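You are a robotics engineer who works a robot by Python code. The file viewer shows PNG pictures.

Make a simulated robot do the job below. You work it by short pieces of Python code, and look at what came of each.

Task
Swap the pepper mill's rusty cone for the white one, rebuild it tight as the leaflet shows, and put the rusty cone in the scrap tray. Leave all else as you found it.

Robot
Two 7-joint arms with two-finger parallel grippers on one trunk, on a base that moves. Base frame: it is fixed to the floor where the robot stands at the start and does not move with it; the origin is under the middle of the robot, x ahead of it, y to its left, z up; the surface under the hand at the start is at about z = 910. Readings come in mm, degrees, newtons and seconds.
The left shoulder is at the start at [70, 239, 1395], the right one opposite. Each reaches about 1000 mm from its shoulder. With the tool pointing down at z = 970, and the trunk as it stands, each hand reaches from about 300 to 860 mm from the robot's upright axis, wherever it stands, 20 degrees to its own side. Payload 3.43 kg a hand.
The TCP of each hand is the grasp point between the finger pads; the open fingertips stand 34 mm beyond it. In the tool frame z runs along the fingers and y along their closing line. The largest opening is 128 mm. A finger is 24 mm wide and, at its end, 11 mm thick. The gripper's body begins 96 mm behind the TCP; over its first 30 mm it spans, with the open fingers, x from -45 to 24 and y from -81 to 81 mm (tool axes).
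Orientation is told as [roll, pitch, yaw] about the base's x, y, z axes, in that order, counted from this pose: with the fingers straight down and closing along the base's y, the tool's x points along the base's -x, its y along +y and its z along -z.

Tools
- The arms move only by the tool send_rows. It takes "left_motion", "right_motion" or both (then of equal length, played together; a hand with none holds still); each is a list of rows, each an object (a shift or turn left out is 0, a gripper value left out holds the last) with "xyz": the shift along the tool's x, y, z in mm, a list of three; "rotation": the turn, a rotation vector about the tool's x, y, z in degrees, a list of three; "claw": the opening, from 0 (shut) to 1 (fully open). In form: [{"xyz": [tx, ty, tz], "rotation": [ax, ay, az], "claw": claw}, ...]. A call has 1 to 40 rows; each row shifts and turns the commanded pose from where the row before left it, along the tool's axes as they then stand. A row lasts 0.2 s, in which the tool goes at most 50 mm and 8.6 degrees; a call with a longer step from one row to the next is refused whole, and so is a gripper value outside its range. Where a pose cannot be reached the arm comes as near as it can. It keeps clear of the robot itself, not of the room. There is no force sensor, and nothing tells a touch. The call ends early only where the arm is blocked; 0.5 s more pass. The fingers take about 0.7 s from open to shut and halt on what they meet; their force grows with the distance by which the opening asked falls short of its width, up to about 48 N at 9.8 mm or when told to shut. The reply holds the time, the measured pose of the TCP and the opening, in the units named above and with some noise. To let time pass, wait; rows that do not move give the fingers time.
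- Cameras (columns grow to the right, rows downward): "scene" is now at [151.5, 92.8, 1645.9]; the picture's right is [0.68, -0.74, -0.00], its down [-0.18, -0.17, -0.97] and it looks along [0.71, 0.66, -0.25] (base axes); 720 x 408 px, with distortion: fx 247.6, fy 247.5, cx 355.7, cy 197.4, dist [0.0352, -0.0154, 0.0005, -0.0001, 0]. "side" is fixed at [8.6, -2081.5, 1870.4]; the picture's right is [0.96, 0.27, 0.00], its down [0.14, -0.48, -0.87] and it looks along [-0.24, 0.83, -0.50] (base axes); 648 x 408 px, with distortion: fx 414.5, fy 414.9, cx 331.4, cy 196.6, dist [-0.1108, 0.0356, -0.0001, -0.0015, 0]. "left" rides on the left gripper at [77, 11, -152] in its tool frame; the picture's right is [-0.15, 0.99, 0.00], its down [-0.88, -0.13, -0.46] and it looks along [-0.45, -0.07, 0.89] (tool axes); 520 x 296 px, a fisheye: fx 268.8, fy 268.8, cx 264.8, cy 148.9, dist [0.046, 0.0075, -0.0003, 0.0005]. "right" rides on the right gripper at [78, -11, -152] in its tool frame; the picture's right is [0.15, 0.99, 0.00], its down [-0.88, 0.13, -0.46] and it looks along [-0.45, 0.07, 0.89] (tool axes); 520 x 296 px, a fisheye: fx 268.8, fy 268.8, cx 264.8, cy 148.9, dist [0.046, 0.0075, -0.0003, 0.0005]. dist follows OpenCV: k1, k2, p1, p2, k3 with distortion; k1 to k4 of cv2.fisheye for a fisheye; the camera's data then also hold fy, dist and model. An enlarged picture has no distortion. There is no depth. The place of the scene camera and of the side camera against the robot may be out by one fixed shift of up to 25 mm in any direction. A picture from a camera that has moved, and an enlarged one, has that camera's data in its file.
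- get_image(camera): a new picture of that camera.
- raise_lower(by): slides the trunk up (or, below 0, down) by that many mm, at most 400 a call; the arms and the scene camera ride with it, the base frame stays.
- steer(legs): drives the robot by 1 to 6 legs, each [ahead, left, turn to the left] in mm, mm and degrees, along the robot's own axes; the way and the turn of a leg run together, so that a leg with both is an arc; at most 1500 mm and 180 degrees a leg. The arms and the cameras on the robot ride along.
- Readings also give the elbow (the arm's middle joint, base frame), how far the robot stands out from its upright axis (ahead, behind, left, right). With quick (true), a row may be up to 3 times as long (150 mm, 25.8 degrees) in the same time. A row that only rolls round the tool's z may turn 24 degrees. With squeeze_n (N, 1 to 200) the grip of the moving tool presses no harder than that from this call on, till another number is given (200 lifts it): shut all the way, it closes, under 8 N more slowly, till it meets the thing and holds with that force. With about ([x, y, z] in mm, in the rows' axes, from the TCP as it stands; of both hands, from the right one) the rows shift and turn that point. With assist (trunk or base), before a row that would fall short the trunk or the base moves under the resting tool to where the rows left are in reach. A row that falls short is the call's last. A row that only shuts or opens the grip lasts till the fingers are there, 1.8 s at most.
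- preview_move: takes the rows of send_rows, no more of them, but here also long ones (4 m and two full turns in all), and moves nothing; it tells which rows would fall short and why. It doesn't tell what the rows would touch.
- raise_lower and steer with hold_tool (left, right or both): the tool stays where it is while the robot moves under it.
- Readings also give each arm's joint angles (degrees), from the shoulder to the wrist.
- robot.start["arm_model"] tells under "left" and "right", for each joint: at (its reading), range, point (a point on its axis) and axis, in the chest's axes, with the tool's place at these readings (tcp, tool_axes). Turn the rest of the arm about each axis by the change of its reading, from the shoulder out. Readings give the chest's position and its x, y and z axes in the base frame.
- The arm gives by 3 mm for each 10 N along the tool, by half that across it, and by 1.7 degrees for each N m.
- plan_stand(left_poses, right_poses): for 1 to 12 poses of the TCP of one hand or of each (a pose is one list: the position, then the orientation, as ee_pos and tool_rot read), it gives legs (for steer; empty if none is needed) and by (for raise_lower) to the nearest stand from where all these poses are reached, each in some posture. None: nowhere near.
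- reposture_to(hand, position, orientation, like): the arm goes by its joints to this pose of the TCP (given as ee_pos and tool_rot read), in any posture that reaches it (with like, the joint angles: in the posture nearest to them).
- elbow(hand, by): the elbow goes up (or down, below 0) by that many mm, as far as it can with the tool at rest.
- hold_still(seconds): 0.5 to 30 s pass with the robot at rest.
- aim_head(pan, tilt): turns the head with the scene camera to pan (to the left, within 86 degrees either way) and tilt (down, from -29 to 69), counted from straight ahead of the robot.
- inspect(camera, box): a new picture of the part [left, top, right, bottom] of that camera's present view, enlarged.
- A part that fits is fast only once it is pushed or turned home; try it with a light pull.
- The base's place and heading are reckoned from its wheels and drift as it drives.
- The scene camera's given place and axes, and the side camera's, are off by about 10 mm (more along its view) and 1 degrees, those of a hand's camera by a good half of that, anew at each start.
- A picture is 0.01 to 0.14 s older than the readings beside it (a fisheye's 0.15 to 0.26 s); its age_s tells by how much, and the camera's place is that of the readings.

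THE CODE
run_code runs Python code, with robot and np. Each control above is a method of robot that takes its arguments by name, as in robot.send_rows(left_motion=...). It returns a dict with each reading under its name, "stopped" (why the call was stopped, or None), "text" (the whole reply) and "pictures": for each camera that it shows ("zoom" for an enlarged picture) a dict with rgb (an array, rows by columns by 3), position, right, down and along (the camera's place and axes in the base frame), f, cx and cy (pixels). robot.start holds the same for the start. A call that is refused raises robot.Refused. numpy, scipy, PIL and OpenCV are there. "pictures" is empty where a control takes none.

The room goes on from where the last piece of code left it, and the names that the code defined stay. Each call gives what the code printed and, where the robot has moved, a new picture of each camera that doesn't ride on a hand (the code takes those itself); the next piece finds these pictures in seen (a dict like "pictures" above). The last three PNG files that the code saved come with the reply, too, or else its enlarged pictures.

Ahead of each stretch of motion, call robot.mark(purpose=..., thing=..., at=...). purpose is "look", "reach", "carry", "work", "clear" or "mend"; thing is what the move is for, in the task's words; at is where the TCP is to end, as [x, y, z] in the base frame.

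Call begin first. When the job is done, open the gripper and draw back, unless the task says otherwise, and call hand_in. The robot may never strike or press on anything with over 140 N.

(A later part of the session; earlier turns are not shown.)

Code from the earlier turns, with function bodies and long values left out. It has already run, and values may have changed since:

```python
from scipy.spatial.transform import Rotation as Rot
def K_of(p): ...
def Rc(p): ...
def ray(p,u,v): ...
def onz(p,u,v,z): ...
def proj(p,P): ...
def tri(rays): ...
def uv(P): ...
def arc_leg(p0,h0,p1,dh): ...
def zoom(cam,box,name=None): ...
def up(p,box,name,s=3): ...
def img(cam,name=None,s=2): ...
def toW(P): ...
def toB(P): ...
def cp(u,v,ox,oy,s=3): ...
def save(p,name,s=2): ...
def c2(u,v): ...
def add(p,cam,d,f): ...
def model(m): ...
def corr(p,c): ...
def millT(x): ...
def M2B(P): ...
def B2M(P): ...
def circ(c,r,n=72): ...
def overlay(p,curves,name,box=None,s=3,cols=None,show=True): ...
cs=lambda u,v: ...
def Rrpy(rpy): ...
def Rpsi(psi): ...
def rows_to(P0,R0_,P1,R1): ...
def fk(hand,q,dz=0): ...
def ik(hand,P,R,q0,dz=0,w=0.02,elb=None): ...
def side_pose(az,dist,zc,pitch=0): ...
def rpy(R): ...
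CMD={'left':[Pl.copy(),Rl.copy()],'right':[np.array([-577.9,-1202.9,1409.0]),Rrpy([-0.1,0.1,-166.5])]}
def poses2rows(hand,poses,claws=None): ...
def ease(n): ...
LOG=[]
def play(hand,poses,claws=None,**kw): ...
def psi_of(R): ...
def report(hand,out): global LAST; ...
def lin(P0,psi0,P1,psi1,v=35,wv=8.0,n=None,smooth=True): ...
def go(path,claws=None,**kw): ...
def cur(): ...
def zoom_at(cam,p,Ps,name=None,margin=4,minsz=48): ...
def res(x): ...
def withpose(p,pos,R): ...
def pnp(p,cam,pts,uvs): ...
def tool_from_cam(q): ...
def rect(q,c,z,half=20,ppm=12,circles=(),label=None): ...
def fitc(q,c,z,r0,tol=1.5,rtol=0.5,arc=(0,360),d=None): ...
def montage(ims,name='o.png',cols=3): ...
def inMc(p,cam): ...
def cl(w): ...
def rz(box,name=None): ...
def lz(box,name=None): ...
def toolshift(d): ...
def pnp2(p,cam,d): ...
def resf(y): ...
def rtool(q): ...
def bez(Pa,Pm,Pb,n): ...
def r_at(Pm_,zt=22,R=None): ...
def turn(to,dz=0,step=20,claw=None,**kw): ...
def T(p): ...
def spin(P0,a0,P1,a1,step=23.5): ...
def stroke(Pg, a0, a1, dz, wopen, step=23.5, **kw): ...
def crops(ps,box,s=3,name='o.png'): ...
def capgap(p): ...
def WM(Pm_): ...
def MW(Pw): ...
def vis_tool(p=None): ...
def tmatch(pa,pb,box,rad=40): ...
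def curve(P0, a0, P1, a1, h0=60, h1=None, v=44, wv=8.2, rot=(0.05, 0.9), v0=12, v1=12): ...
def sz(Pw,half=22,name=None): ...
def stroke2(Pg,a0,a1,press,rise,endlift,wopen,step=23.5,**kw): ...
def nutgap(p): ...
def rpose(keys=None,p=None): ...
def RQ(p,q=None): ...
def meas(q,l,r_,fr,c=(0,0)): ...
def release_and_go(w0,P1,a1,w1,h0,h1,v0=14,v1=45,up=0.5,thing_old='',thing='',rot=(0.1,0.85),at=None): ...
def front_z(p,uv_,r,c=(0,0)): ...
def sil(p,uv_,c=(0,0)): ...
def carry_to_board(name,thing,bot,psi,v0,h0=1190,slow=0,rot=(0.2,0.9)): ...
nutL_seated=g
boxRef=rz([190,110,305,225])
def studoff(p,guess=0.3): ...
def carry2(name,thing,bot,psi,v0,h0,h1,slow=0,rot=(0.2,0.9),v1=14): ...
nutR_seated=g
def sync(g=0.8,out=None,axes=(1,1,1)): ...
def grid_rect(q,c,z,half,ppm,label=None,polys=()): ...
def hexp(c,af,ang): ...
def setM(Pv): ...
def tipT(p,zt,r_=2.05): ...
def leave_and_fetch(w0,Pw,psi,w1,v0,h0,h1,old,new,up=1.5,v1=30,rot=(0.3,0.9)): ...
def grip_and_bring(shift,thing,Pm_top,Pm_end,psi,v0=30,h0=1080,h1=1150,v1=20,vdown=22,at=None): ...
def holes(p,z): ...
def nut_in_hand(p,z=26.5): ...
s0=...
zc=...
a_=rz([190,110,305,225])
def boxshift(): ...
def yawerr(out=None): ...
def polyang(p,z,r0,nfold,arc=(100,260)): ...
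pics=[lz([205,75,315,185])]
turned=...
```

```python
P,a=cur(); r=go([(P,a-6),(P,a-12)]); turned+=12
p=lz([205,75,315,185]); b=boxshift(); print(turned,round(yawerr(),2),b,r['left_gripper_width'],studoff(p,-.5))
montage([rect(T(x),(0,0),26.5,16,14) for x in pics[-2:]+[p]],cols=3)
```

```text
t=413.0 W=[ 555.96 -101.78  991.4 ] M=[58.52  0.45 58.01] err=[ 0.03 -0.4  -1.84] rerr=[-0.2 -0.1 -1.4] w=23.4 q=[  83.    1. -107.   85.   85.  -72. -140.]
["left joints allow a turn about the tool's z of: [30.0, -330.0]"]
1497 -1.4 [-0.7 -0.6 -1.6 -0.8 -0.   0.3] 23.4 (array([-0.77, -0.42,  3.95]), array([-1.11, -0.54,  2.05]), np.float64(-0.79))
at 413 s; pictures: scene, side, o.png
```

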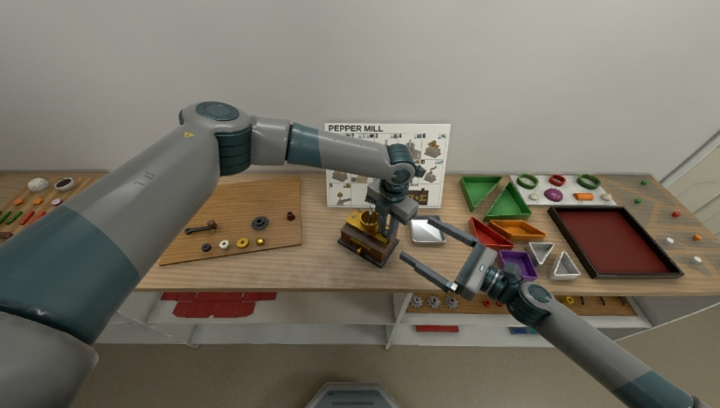

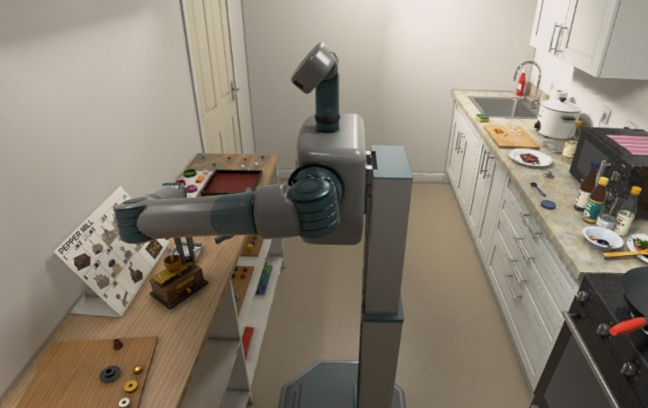

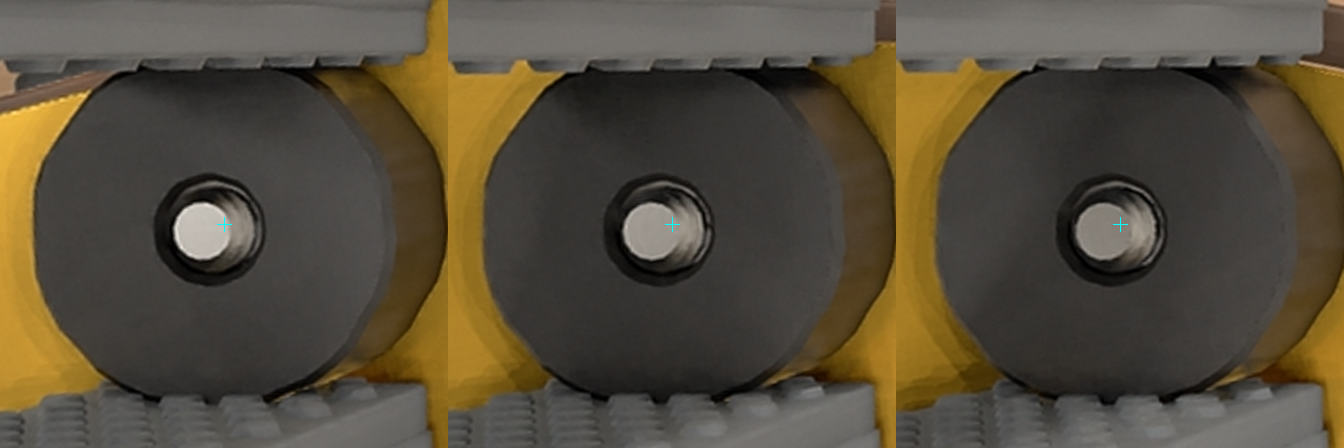

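```python
P,a=cur(); robot.mark(purpose="clear",thing="pepper mill's right thumb nut",at=list(map(float,P+[0,0,100])))
r=go([(P,a)],[cl(29.5)]); sync(0.7,axes=(0,0,1))
P,a=cur(); P1=toB([564.3,464.5,908.0]); robot.mark(purpose="reach",thing="pepper mill's left thumb nut",at=list(map(float,P1)))
path=curve(P,a,P1,10,h0=1150,h1=1120,v0=100,v1=25,rot=(0.12,0.92)); n=len(path)
r=go(path,[None]*(n//2)+list(np.linspace(cl(30),cl(36),3))+[None]*(n-n//2-3))
g=lz([205,75,315,185]); f=fitc(T(g),(0,0),26.5,3.95,tol=3.0,rtol=0,d=0.2); print(f,fitc(T(g),f,26.5,12.8,tol=1.0,rtol=0.4)); a_=rz([190,110,305,225])
montage([grid_rect(T(g),(0,0),26.5,20,13),a_['rgb'],boxRef['rgb']])
```

```text
t=413.8 W=[556.64 -99.38 992.4 ] M=[56.14 -0.33 59.01] err=[ 0.71  2.   -0.84] rerr=[-0.1 -0.3 -0.1] w=29.0 q=[  83.    1. -107.   84.   85.  -72. -141.]
["left joints allow a turn about the tool's z of: [30.0, -330.0]"]
t=425.9 W=[562.65 464.73 906.2 ] M=[-415.14 -310.4   -27.19] err=[-1.65  0.23 -1.8 ] rerr=[-0.1  0.1 -0.2] w=36.3 q=[  78.   59. -112.   89.   83.  -57.   44.]
["left joints allow a turn about the tool's z of: [210.0, -130.0]"]
[-1.92 -0.04  3.95] [-1.7   0.01 12.86]
at 426 s; pictures: scene, side, o.png
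```

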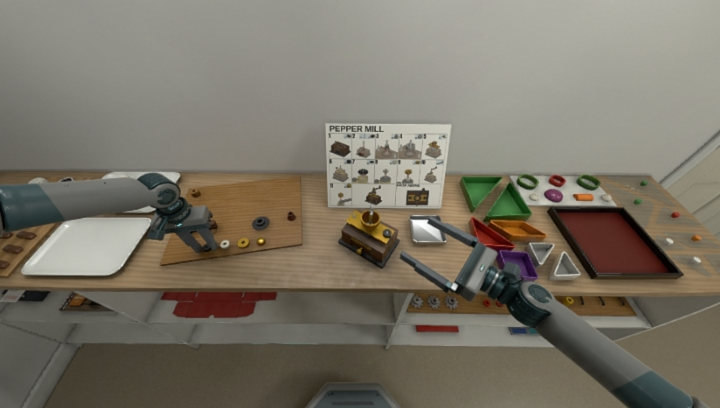

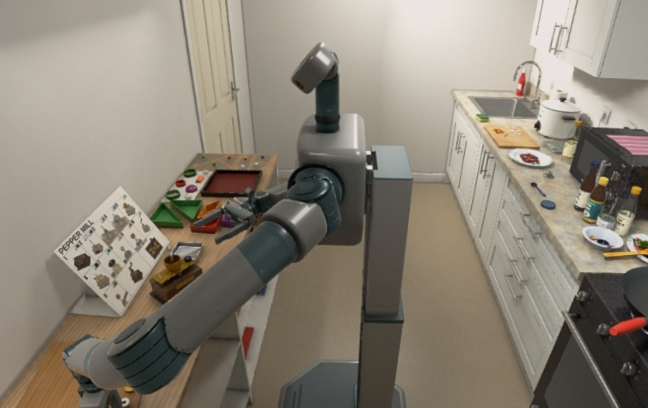

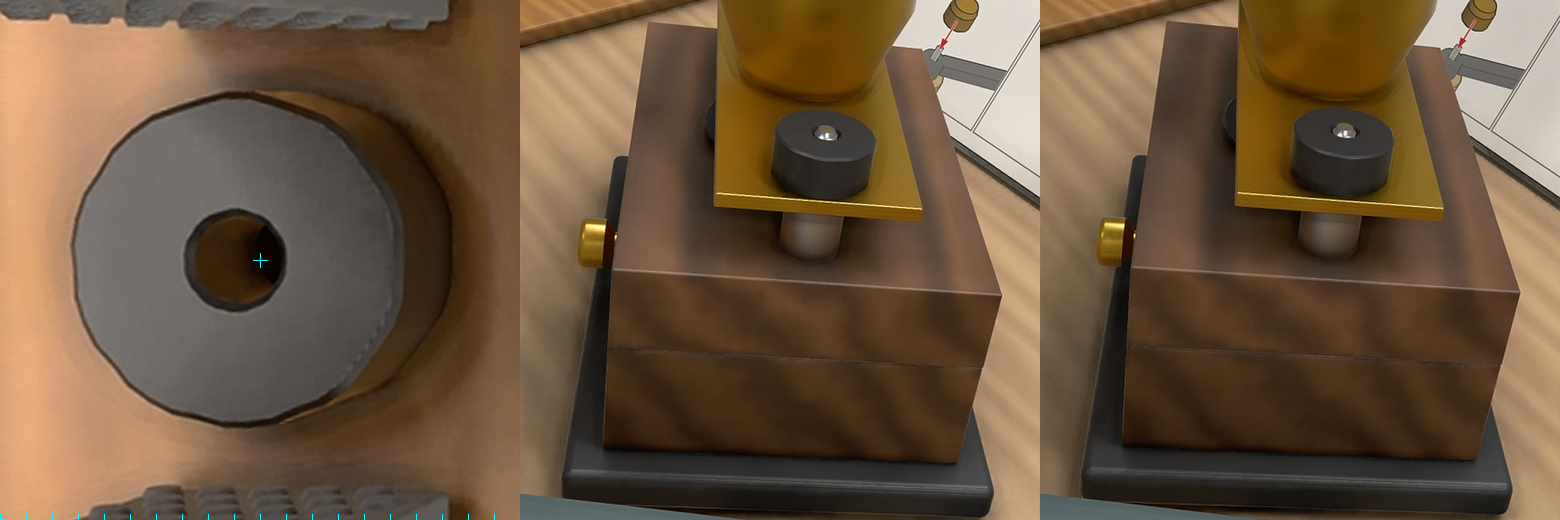

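```python
sync(0.7,axes=(0,0,1))
r=grip_and_bring([-1.1,0.1,-1.2],"pepper mill's left thumb nut",[-58.2,0,122],[-58.2,0,122],88,v0=20,h0=1080,h1=1110,v1=10,at=[-58,0,58.5])
g=lz([215,60,315,160]); f=nut_in_hand(g); zt=B2M(r['left_ee_pos'])[2]-35.45; s_=fitc(T(g),(0,0),zt,2.05,tol=3,rtol=0); print(f,s_,fitc(T(g),f,26.5,12.8,tol=1.0,rtol=0.4))
montage([g['rgb'],grid_rect(T(g),(0,0),zt,13,20)])
```

```text
t=426.5 W=[563.3 465.7 908.6] M=[-416.31 -310.41  -24.79] err=[-2.07  0.91  0.66] rerr=[-0.1  0.2 -0.2] w=24.6 q=[  78.   59. -112.   89.   83.  -57.   44.]
["left joints allow a turn about the tool's z of: [210.0, -130.0]"]
[(-402, -296, 45), (-385, -281, 67), (-362, -261, 86), (-335, -238, 102), (-307, -213, 115), (-276, -187, 126), (-245, -160, 135), (-214, -134, 142), (-183, -107, 147), (-154, -82, 150), (-127, -59, 151), (-103, -38, 150), (-82, -21, 147), (-66, -7, 142), (-58, 0, 131), (-58, 0, 122)]
t=431.6 W=[ 621.18   -3.57 1055.3 ] M=[-59.38  -0.31 121.91] err=[ 0.41  1.15 -0.09] rerr=[ 0.1 -0.  -0.2] w=24.6 q=[  88.   12. -103.   86.   88.  -77.  162.]
["left joints allow a turn about the tool's z of: [330.0, -10.0]"]
[-2.01 -0.27  3.95] [ 0.73 -0.33  2.05] [-2.28 -0.22 12.53]
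at 432 s; pictures: scene, side, o.png
```

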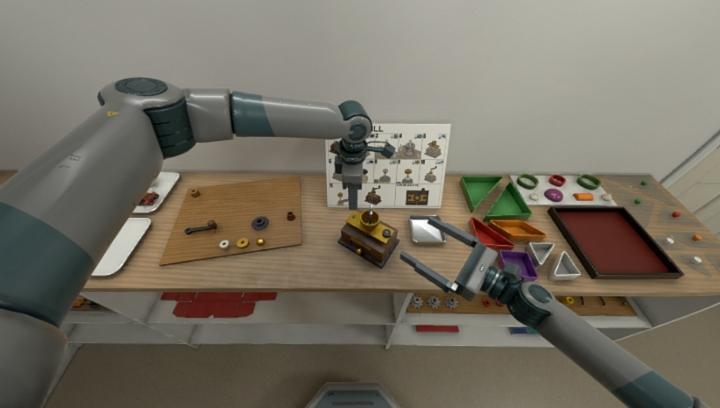

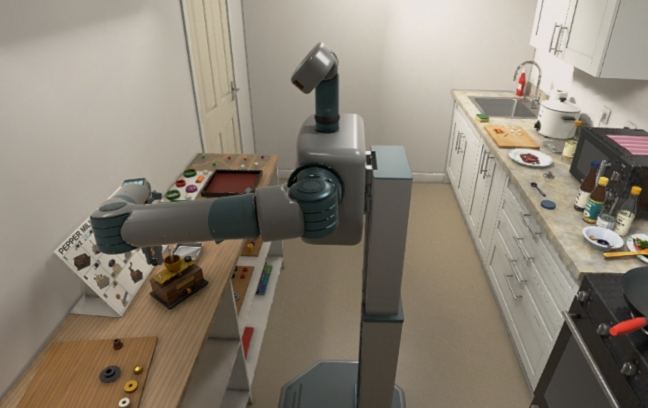

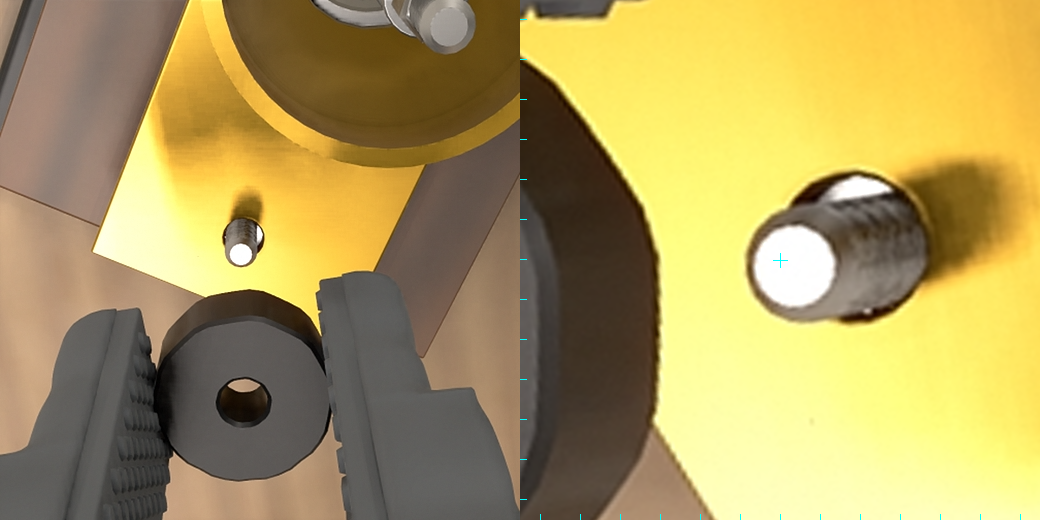

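```python
a0=rz([225,55,285,115])
P,a=cur(); Pg=toolshift([2.7,-0.05,0]); m=B2M(Pg)
r=go([(M2B([m[0],m[1],z]),a) for z in (116,102,88,77,72,68,64,61)])
g=lz([205,75,315,185])
def studoff(p,guess=0.3,c=(0,0)):
    q=T(p); f=fitc(q,c,26.5,3.95,tol=2.0,rtol=0,d=0.2); t_=fitc(q,(f[0]+guess,f[1]),26.5,2.05,tol=0.9,rtol=0,arc=(80,280))
    return f,t_,round((t_[0]-f[0])/0.43,2)
so=studoff(g,1.2,(-1.5,0)); print(so); montage([grid_rect(T(g),(0,0),26.5,16,16),a0['rgb']])
```

```text
t=433.6 W=[621.32  -6.79 997.2 ] M=[-56.79   1.62  63.81] err=[0.6  0.62 2.81] rerr=[ 0.1 -0.  -0.2] w=24.6 q=[  83.   11. -105.   83.   85.  -73.  162.]
["left joints allow a turn about the tool's z of: [330.0, -10.0]"]
(array([-2.02, -0.29,  3.95]), array([-0.66, -0.08,  2.05]), np.float64(3.15))
at 434 s; pictures: scene, side, o.png
```

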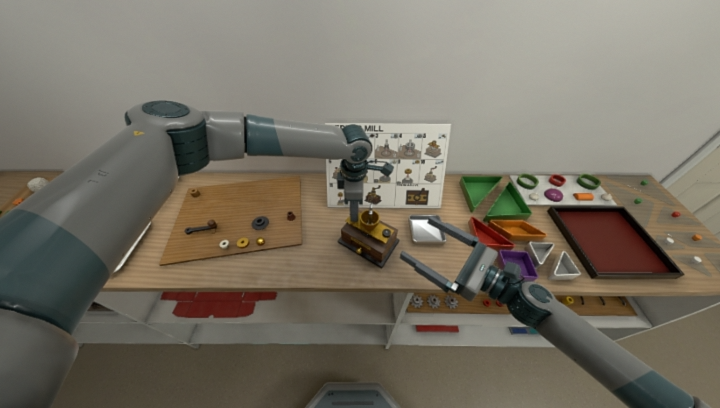

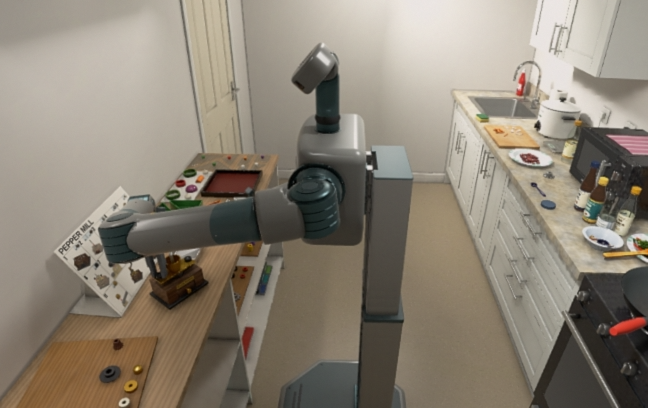

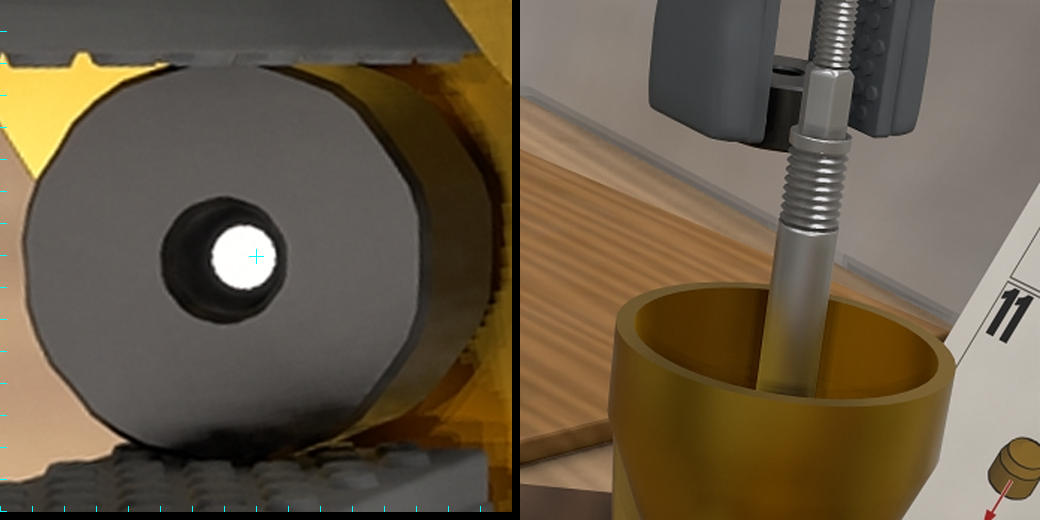

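```python
robot.mark(purpose="work",thing="pepper mill's left thumb nut",at=list(map(float,M2B([-58,0,59]))))
def spin_about(e,a1,dz,step=22,axis=None):
    P,a=cur(); e=np.r_[e,0]; C=P+Rpsi(a)@e; C1=C+[0,0,dz] if axis is None else np.r_[axis[:2],C[2]+dz]
    n=int(np.ceil(abs(a1-a)/step)); out=[]
    for s in np.linspace(0,1,n+1)[1:]:
        aa=a+(a1-a)*s; out.append((C+(C1-C)*s-Rpsi(aa)@e,aa))
    return out
path=spin_about([-2.0,-0.25],-240,-0.3); print(B2M(path[-1][0]+Rpsi(-240)@np.array([-2,-.25,0])))
r=go(path); turned=328
p=lz([205,75,315,185]); pics=[g,p]; so=studoff(p,0.9,(-1.5,0)); print(so,boxshift()); s0=so[2]
montage([rect(T(p),(-1.5,0),26.5,6,40) for p in pics],cols=5)
```

```text
[-57.76   0.63  60.7 ]
t=437.1 W=[621.35  -6.28 997.  ] M=[-57.22   1.35  63.61] err=[-0.49  1.    2.91] rerr=[-0.  -0.1 -0.5] w=24.6 q=[  86.   10. -110.   82.   89.  -69. -166.]
["left joints allow a turn about the tool's z of: [0.0, -340.0]"]
(array([-2.07, -0.29,  3.95]), array([-1.07, -0.14,  2.05]), np.float64(2.33)) [-0.9  0.2 -1.4  0.1 -0.8  0.8]
at 437 s; pictures: scene, side, o.png
```

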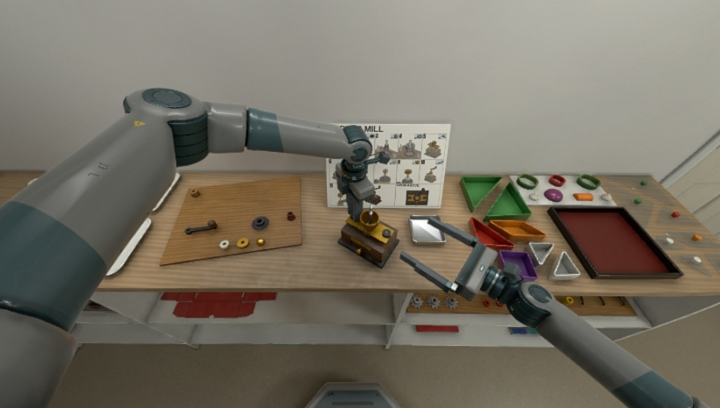

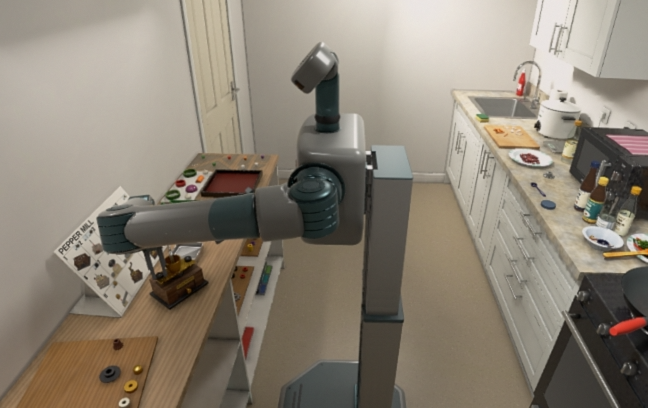

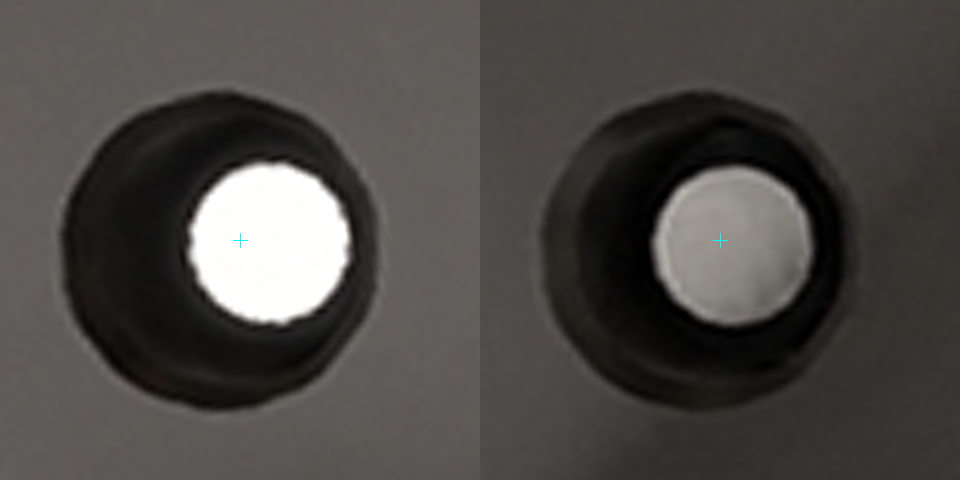

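```python
pics=[pics[-1]]; zd=62.4; ez=0.3
for i in range(3):
    r=stroke(M2B([-58.1,0.3,zd-ez]),88,-240,-0.91,29.5); turned+=328; zd-=0.91
    ez=float(np.clip(r['left_ee_pos'][2]-CMD['left'][0][2],-2,1))
    p=lz([205,75,315,185]); pics.append(p); so=studoff(p,(s0-0.92)*0.43,(-.5,0)); print(so,round(so[2]-s0,2),turned,boxshift(),round(yawerr(),2))
    if r['stopped'] or abs(yawerr())>0.9: break
    s0=so[2]
montage([rect(T(p),(-.5,0),26.5,6,30) for p in pics[1:]+[nutL_seated]],cols=4)
```

```text
t=444.7 W=[619.63  -3.6  994.1 ] M=[-58.48  -1.57  60.71] err=[-1.34  1.36 -0.48] rerr=[-0.  -0.4 -0.1] w=24.5 q=[  86.   10. -110.   83.   89.  -69. -167.]
["left joints allow a turn about the tool's z of: [0.0, -340.0]"]
(array([ 0.02, -0.42,  3.95]), array([ 0.58, -0.33,  2.05]), np.float64(1.31)) -1.02 656 [-0.9 -1.4 -1.1 -1.9 -1.  -0.4] -0.1
t=452.4 W=[619.41  -3.24 994.4 ] M=[-58.66  -1.96  61.01] err=[-1.56  1.73 -0.06] rerr=[ 0.  -0.2  0.1] w=22.9 q=[  86.   10. -110.   83.   89.  -69. -167.]
["left joints allow a turn about the tool's z of: [0.0, -340.0]"]
(array([ 0.99, -0.31,  3.95]), array([ 1.13, -0.3 ,  2.05]), np.float64(0.32)) -0.99 984 [-1.2 -0.6 -1.2 -0.8 -1.  -0. ] 0.1
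t=460.0 W=[620.09  -3.82 992.9 ] M=[-58.56  -1.07  59.51] err=[-0.88  1.15 -0.22] rerr=[ 0.  -0.3  0. ] w=24.1 q=[  86.   10. -110.   82.   89.  -68. -167.]
["left joints allow a turn about the tool's z of: [0.0, -340.0]"]
(array([ 0.18, -0.33,  3.95]), array([-0.11, -0.41,  2.05]), np.float64(-0.67)) -0.99 1312 [-1.4  0.7 -2.1  0.7 -1.1  1.1] 0.0
at 460 s; pictures: scene, side, o.png
```

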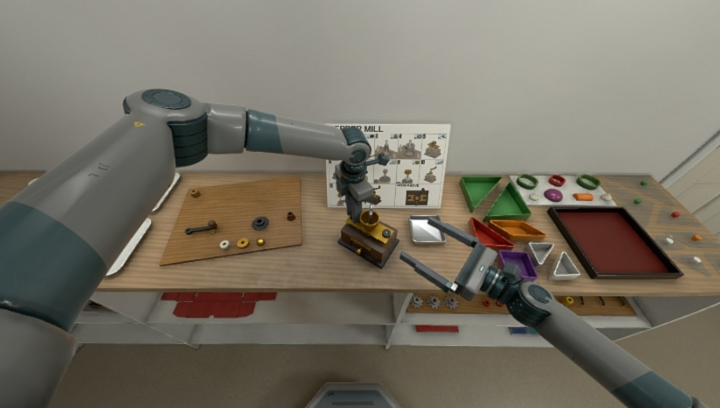

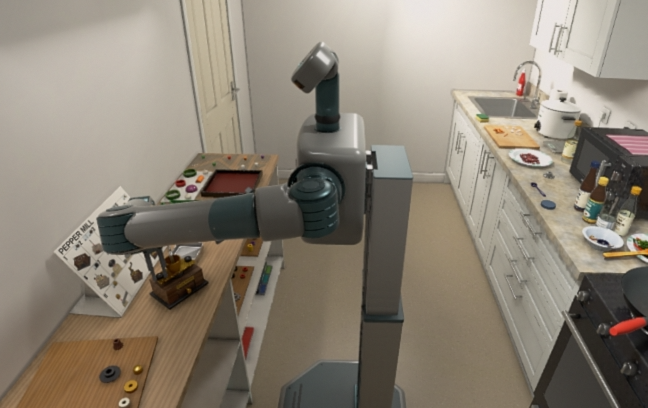

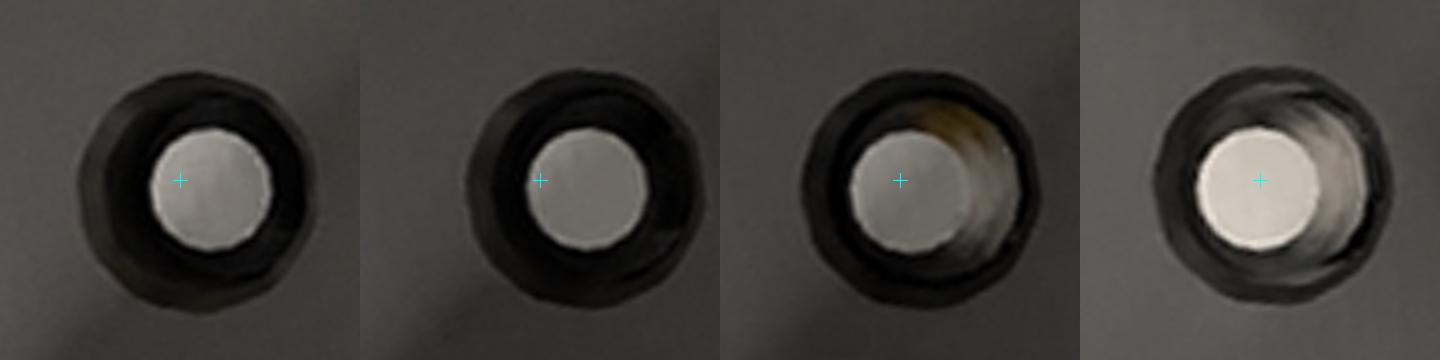

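```python
import inspect as _i
print(cur(), B2M(cur()[0]))
```

```text
(array([ -837.02, -1234.89,   993.12]), np.float64(-240.0)) [-58.1    0.3   59.73]
at 460 s; pictures: none, as the robot has not moved
```

```python
print(LAST['left_ee_pos'],B2M(LAST['left_ee_pos']),yawerr(),LAST['left_opening'] if 'left_opening' in LAST else [k for k in LAST if 'left' in k])
robot.mark(purpose="work",thing="left thumb nut",at=list(map(float,M2B([-58.1,0.3,60]))))
r=stroke(M2B([-58.1,0.3,60.1]),-50,-150,-0.25,29.5)
print(yawerr(),B2M(LAST['left_ee_pos']))
p=lz([220,95,300,175],'a.png'); print(studoff(p,-0.3))
```

```text
[-835.9, -1235.8, 992.9] [-58.56  -1.07  59.51] 2.4680966016989724e-14 ['left_ee_pos', 'left_tool_rot', 'left_gripper_width', 'left_joint angles', 'left_elbow', "left joints allow a turn about the tool's z of", 'trunk travel left (down, up)']
t=464.6 W=[621.38  -4.44 991.7 ] M=[-58.77   0.35  58.31] err=[ 0.41  0.53 -1.54] rerr=[-0.   0.2  0.2] w=24.5 q=[  86.   10. -110.   82.   88.  -69.  -77.]
["left joints allow a turn about the tool's z of: [90.0, -250.0]"]
0.1999997969215954 [-58.77   0.35  58.31]
(array([-1.82, -0.41,  3.95]), array([-2.28, -0.48,  2.05]), np.float64(-1.06))
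at 465 s; pictures: scene, side, a.png
```

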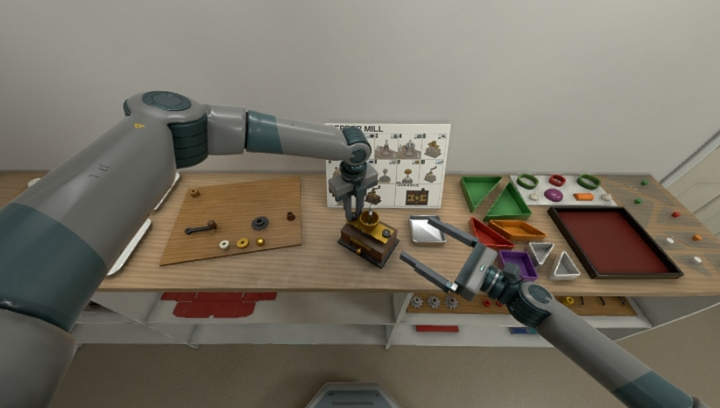

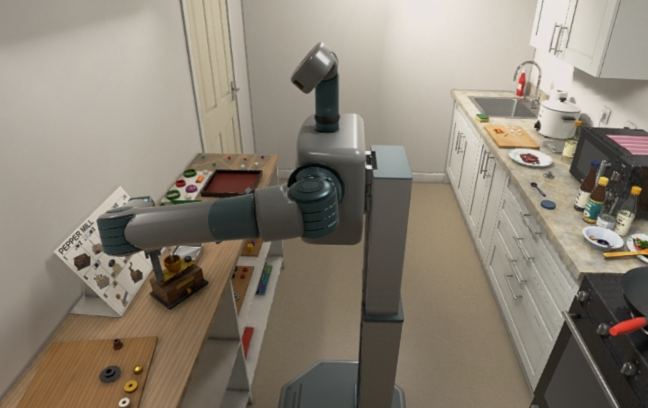

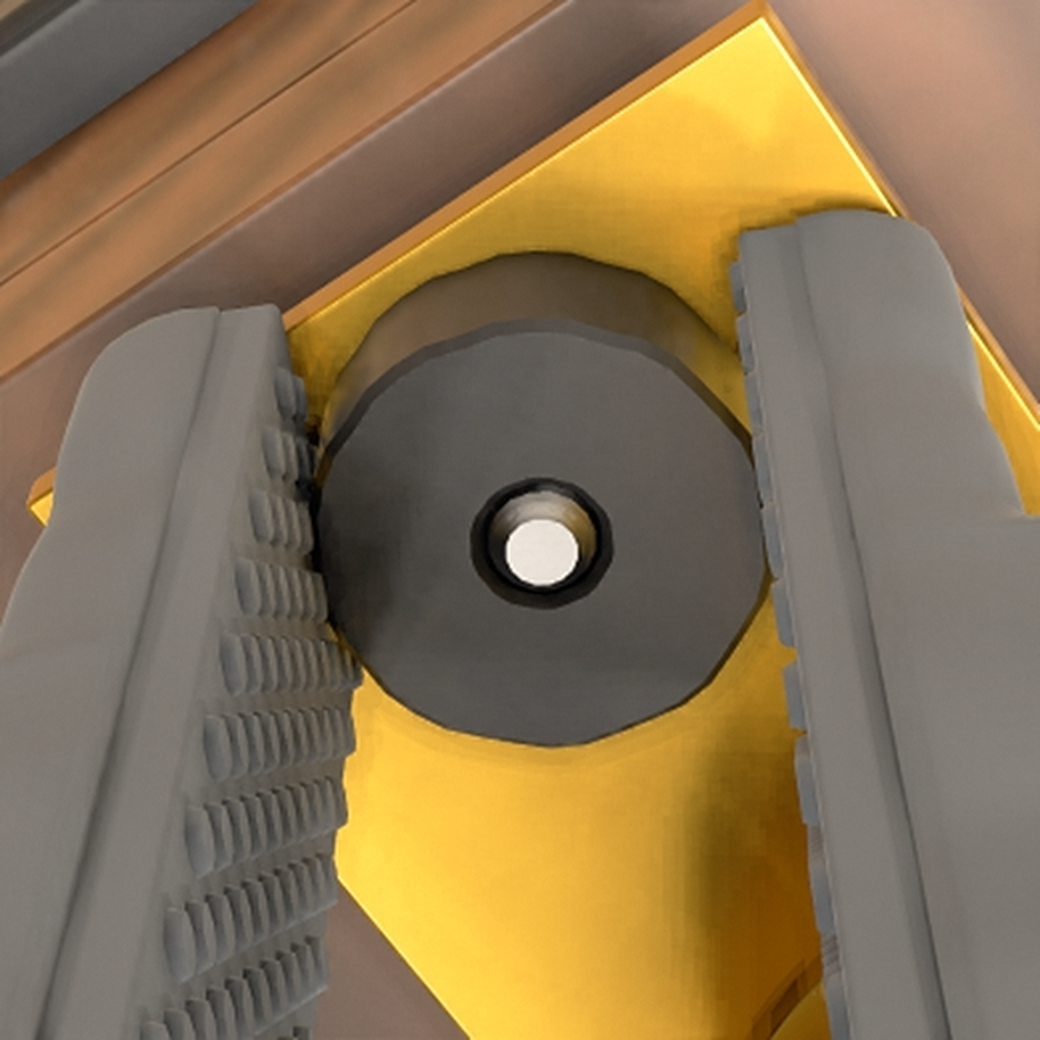

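```python
for k in range(6):
    a=cur()[1]; st=20 if yawerr()>-0.25 and k<2 else 12
    turn(a-st,-0.03,step=st)
    y=yawerr(); print('psi',cur()[1],'lag',round(y,2))
    if y<-0.5: break
p=lz([220,95,300,175],'a.png'); print(studoff(p,-0.3))
```

```text
t=465.4 W=[621.43  -4.65 991.6 ] M=[-58.62   0.51  58.21] err=[ 0.46  0.31 -1.61] rerr=[0.1 0.1 0.2] w=24.5 q=[  85.   10. -109.   83.   88.  -69.  -97.]
["left joints allow a turn about the tool's z of: [70.0, -270.0]"]
psi -170.0 lag 0.2
t=466.2 W=[621.38  -4.85 991.6 ] M=[-58.43   0.58  58.21] err=[ 0.42  0.12 -1.58] rerr=[ 0.1  0.2 -0.4] w=24.5 q=[  86.   10. -110.   83.   88.  -69. -116.]
["left joints allow a turn about the tool's z of: [50.0, -290.0]"]
psi -190.0 lag -0.4
t=467.0 W=[619.38  -5.91 992.1 ] M=[-56.43  -0.49  58.71] err=[-1.59 -0.94 -1.05] rerr=[-0.2  0.2  0. ] w=24.2 q=[  86.   10. -110.   83.   88.  -69. -128.]
["left joints allow a turn about the tool's z of: [40.0, -300.0]"]
psi -202.0 lag 0.0
t=467.7 W=[620.04  -4.01 992.6 ] M=[-58.38  -1.    59.21] err=[-0.92  0.95 -0.52] rerr=[-0.2  0.1 -0.7] w=23.2 q=[  85.   10. -109.   82.   88.  -69. -140.]
["left joints allow a turn about the tool's z of: [30.0, -310.0]"]
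psi -214.0 lag -0.7
(array([-1.49, -0.41,  3.95]), array([-1.97, -0.48,  2.05]), np.float64(-1.11))
at 468 s; pictures: scene, side, a.png
```

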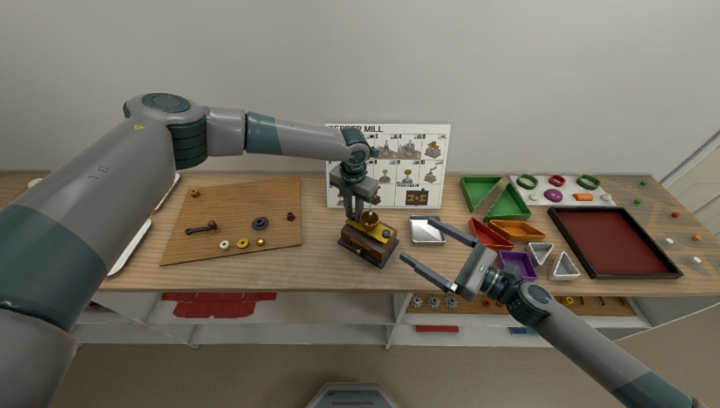

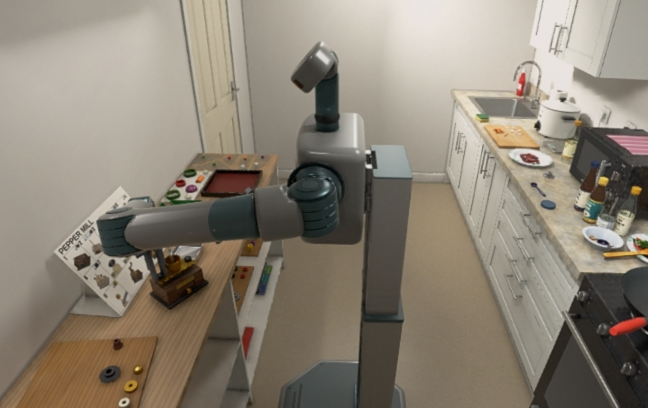

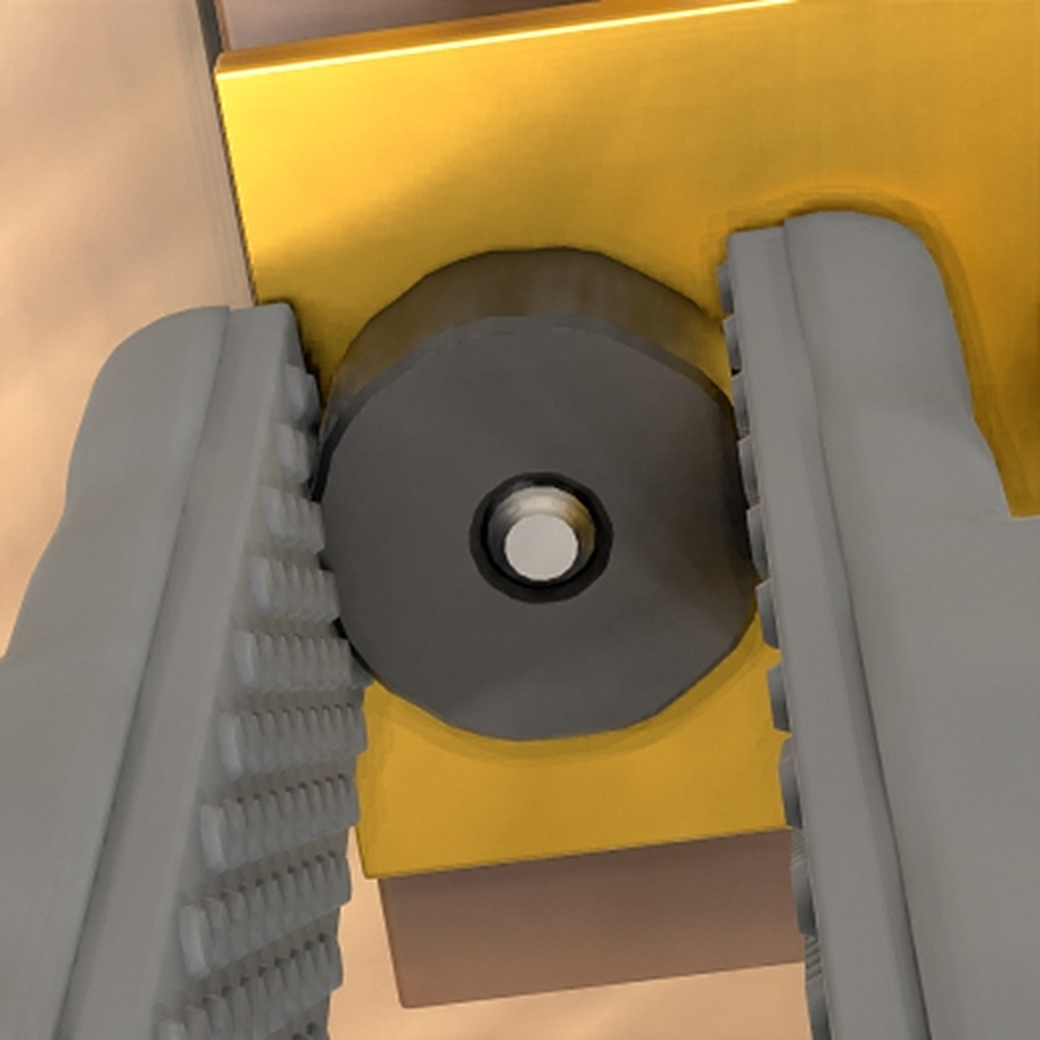

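```python
pa=p
turn(cur()[1]-12,-0.02,step=12)
print('lag',yawerr())
p=lz([220,95,300,175]); print(studoff(p,-0.3)); crops([pa,p],(60,60,460,460),2,'a.png')
```

```text
t=468.6 W=[619.85  -3.96 992.6 ] M=[-58.31  -1.19  59.21] err=[-1.12  1.   -0.5 ] rerr=[ 0.   0.  -0.6] w=23.2 q=[  86.   10. -110.   82.   89.  -69. -152.]
["left joints allow a turn about the tool's z of: [10.0, -320.0]"]
lag -0.6000000000000053
(array([-1.11, -0.39,  3.95]), array([-1.57, -0.47,  2.05]), np.float64(-1.06))
at 469 s; pictures: scene, side, a.png
```

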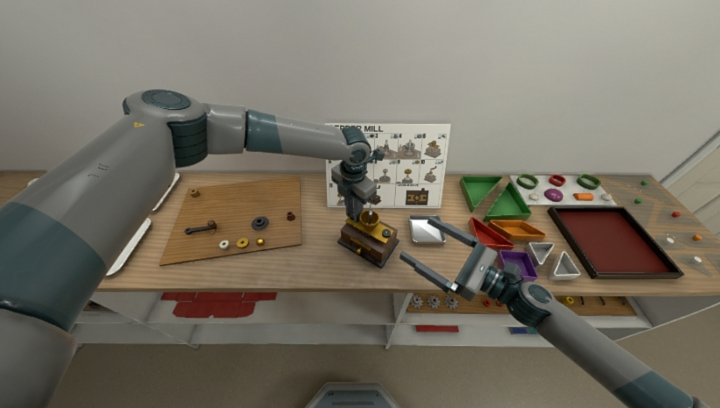

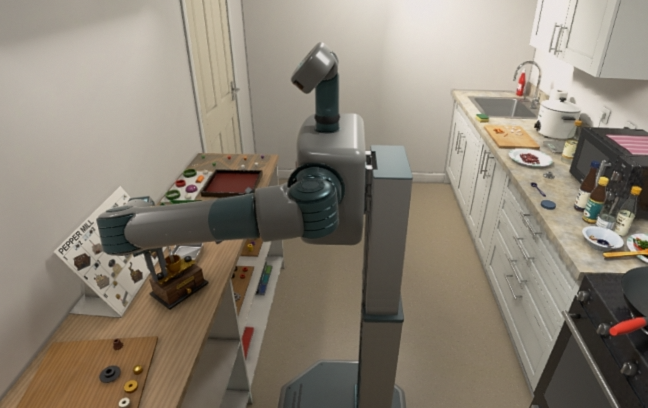

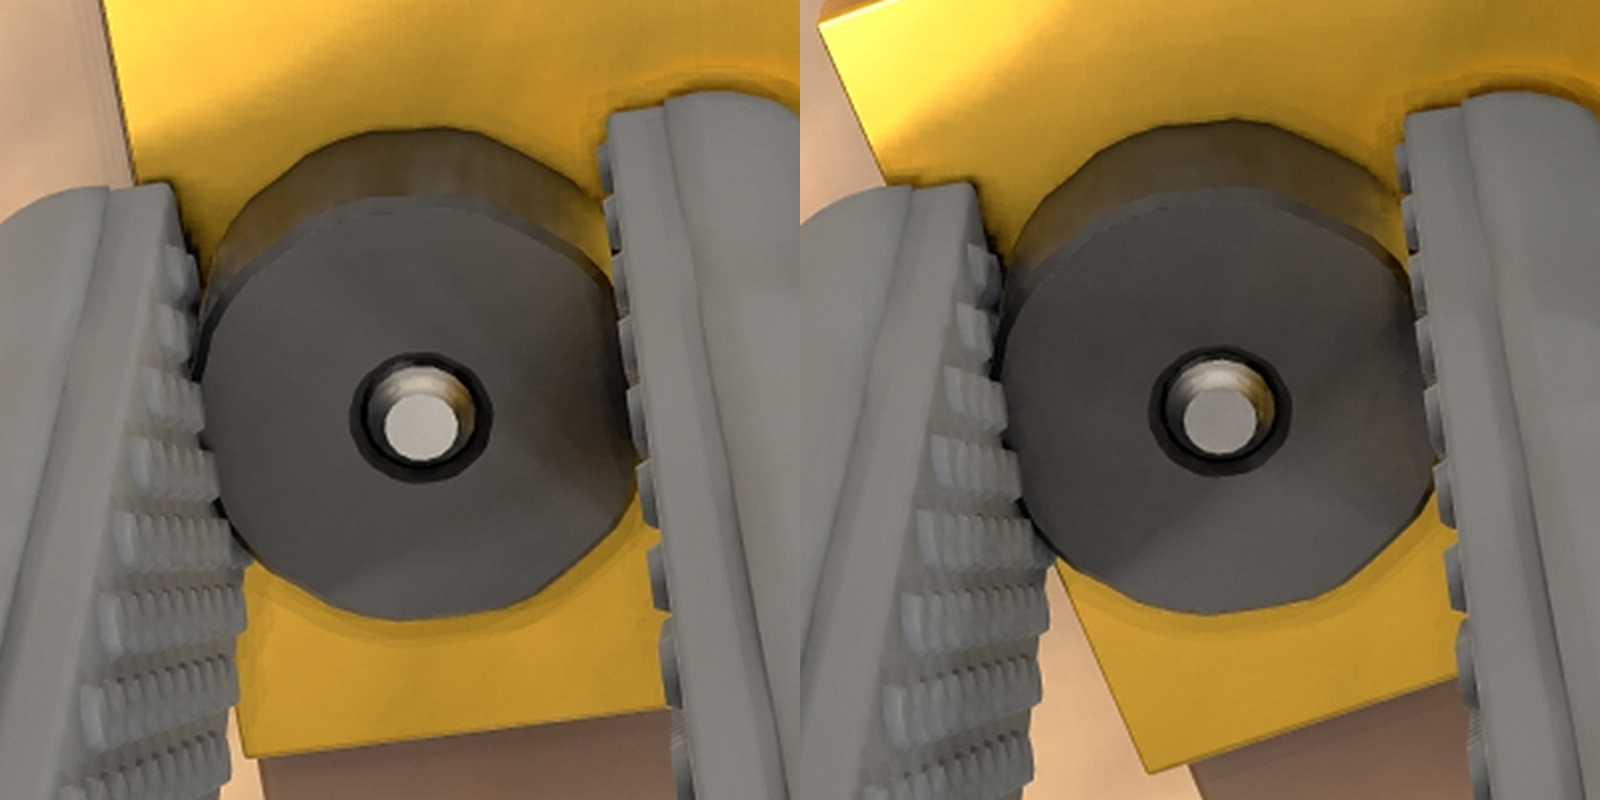

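```python
def polyphase(p,z=26.5,r0=12.3,c0=(-1.3,-0.4)):
    q=T(p); f=fitc(q,c0,z,3.95,tol=2.0,rtol=0,d=0.2)
    return rect(q,f[:2],z,16,24)
ims=[polyphase(pa),polyphase(p)]
ims=[np.clip((i.astype(float)/255)**0.6*300,0,255).astype(np.uint8) for i in ims]
montage(ims,'a.png',2)
for h,c,o in LOG[-40:]:
    print(h,np.round(B2M(c[0]),1),round(Rot.from_matrix(c[1].T@Rrpy(o[h+'_tool_rot'])).as_rotvec(degrees=True)[2],1),o[h+'_gripper_width'],o[h+'_joint angles'][-1], np.round(B2M(o[h+'_ee_pos']),1))
```

```text
left [ 0.  0. 52.] -0.2 47.2 131.9 [-0.9 -1.  52.9]
left [ 0.   0.2 39.5] -0.2 47.2 131.3 [-0.1 -0.4 42.1]
left [ 0.   0.2 42. ] -0.2 58.3 131.4 [-1.9 -0.4 41.7]
left [-467.  -162.3    1.1] -0.3 70.3 107.7 [-467.2 -164.4    0.6]
left [-465.7 -161.2    1.1] -0.3 57.2 107.8 [-467.3 -163.8    0.5]
left [  0.3   0.  104. ] -0.2 57.2 133.7 [ -0.9  -0.1 103.7]
left [-0.7 -0.1 80.5] 0.0 57.2 132.7 [-1.1 -0.1 83.2]
left [-0.3  0.3 83.2] 0.4 57.2 132.8 [-1.1  0.1 83.2]
left [-0.3  0.3 83.2] 0.1 70.3 133.0 [-2.6 -1.  82.4]
left [-459.8 -343.4  -25.1] -0.4 36.3 33.6 [-460.1 -345.6  -24.7]
left [-457.6 -342.1  -26.1] 0.1 23.3 33.5 [-457.6 -344.   -25.3]
left [ 58.2   0.  114. ] -0.2 23.3 167.9 [ 58.1  -1.7 114.5]
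left [57.   0.2 61. ] -0.2 23.3 165.7 [58.3 -1.1 64.9]
left [57.9  0.4 61. ] -0.1 22.8 -160.4 [57.9  0.  65.3]
left [58.2  0.2 60.1] -0.0 24.8 -160.6 [57.1 -1.  60.6]
left [58.2  0.2 59.8] 0.3 24.4 -160.7 [56.6  0.5 58.7]
left [58.2  0.2 58.8] 0.2 22.9 -160.4 [57.5 -1.5 57.1]
left [58.2  0.2 60. ] -0.1 24.5 -54.6 [56.9  0.2 57.7]
left [58.2  0.2 60. ] -0.4 24.5 -69.4 [57.   0.3 57.7]
left [58.2  0.2 60. ] -0.1 24.5 -84.5 [57.   0.4 57.6]
left [58.2  0.2 59.9] -0.4 24.6 -98.7 [57.6 -0.1 57.6]
left [58.2  0.2 59.9] -0.5 23.1 -113.9 [58.9  0.9 58. ]
left [58.2  0.2 59.9] -0.9 23.1 -128.6 [58.7  0.7 58. ]
left [58.2  0.2 59.9] -1.4 23.4 -140.1 [58.5  0.4 58. ]
left [58.2  0.2 59.3] -0.1 29.0 -141.3 [56.1 -0.3 59. ]
left [-381.7 -286.6   79.4] -0.0 36.3 29.4 [-381.7 -289.    79.2]
left [-415.9 -308.9  -26.7] -0.2 36.3 44.1 [-415.1 -310.4  -27.2]
left [-416.7 -308.2  -25.5] -0.2 24.6 43.9 [-416.3 -310.4  -24.8]
left [-58.2  -0.  122. ] -0.2 24.6 162.5 [-59.4  -0.3 121.9]
left [-55.9   1.5  61. ] -0.2 24.6 161.5 [-56.8   1.6  63.8]
left [-56.7   2.3  60.7] -0.5 24.6 -166.4 [-57.2   1.3  63.6]
left [-58.1   0.3  61.2] -0.1 24.5 -166.7 [-58.5  -1.6  60.7]
left [-58.1   0.3  61.1] 0.1 22.9 -166.7 [-58.7  -2.   61. ]
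left [-58.1   0.3  59.7] 0.0 24.1 -166.7 [-58.6  -1.1  59.5]
left [-58.1   0.3  59.9] 0.2 24.5 -76.9 [-58.8   0.3  58.3]
left [-58.1   0.3  59.8] 0.2 24.5 -96.6 [-58.6   0.5  58.2]
left [-58.1   0.3  59.8] -0.4 24.5 -116.0 [-58.4   0.6  58.2]
left [-58.1   0.3  59.8] 0.0 24.2 -128.5 [-56.4  -0.5  58.7]
left [-58.1   0.3  59.7] -0.7 23.2 -140.1 [-58.4  -1.   59.2]
left [-58.1   0.3  59.7] -0.6 23.2 -152.2 [-58.3  -1.2  59.2]
at 469 s; pictures: a.png
```

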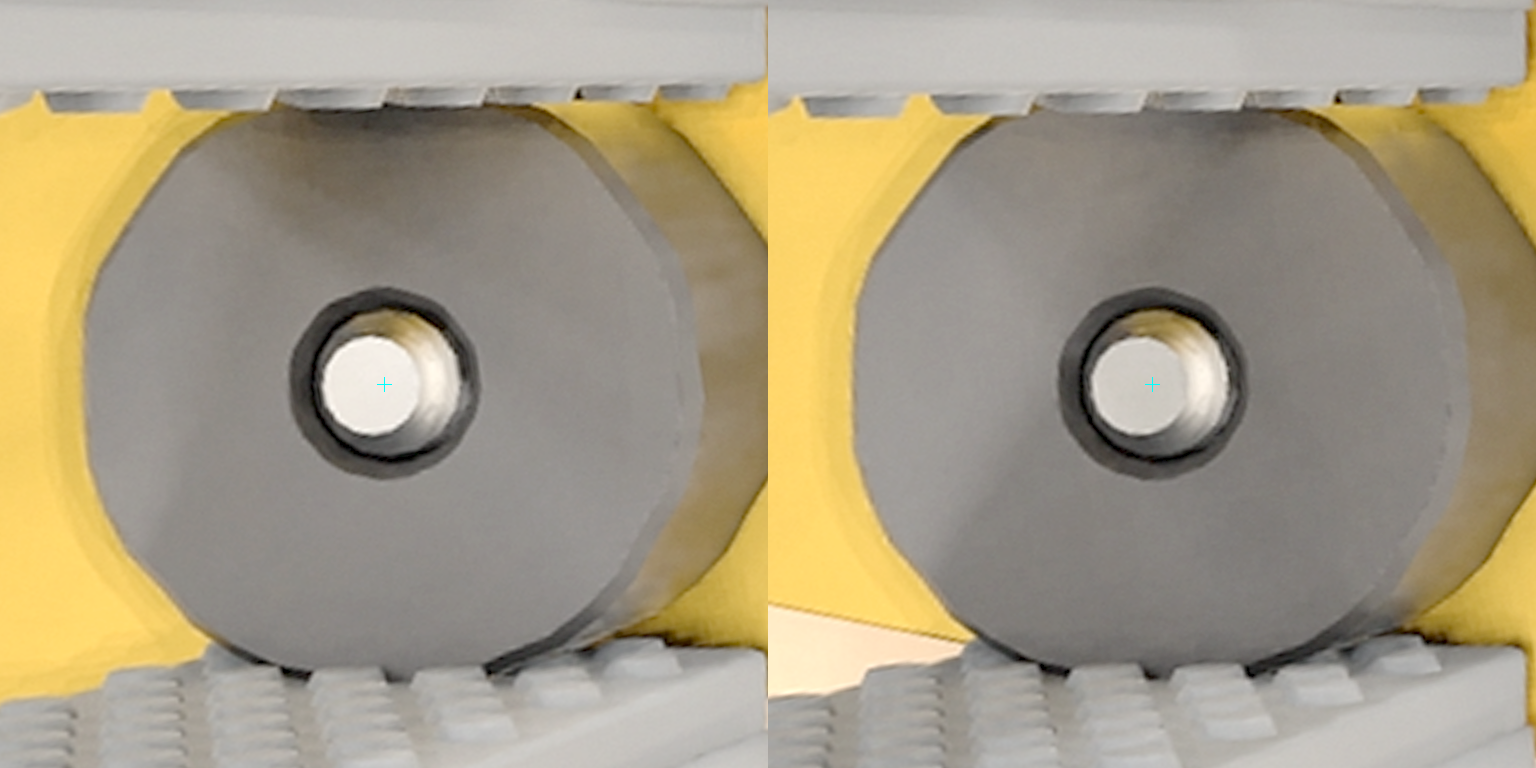

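```python
pa=p
turn(-239.5,-0.02,step=14)
print('lag',yawerr())
p=lz([220,95,300,175]); print(studoff(p,-0.3))
ims=[polyphase(pa),polyphase(p)]
ims=[np.clip((i.astype(float)/255)**0.6*300,0,255).astype(np.uint8) for i in ims]
montage(ims,'a.png',2)
```

```text
t=469.4 W=[619.72  -3.62 992.6 ] M=[-58.52  -1.48  59.21] err=[-1.24  1.34 -0.48] rerr=[-0.3 -0.1 -1.4] w=23.4 q=[  86.   10. -110.   82.   88.  -69. -165.]
["left joints allow a turn about the tool's z of: [0.0, -340.0]"]
lag -1.400258245448575
(array([-0.75, -0.41,  3.95]), array([-1.22, -0.49,  2.05]), np.float64(-1.09))
at 469 s; pictures: scene, side, a.png
```

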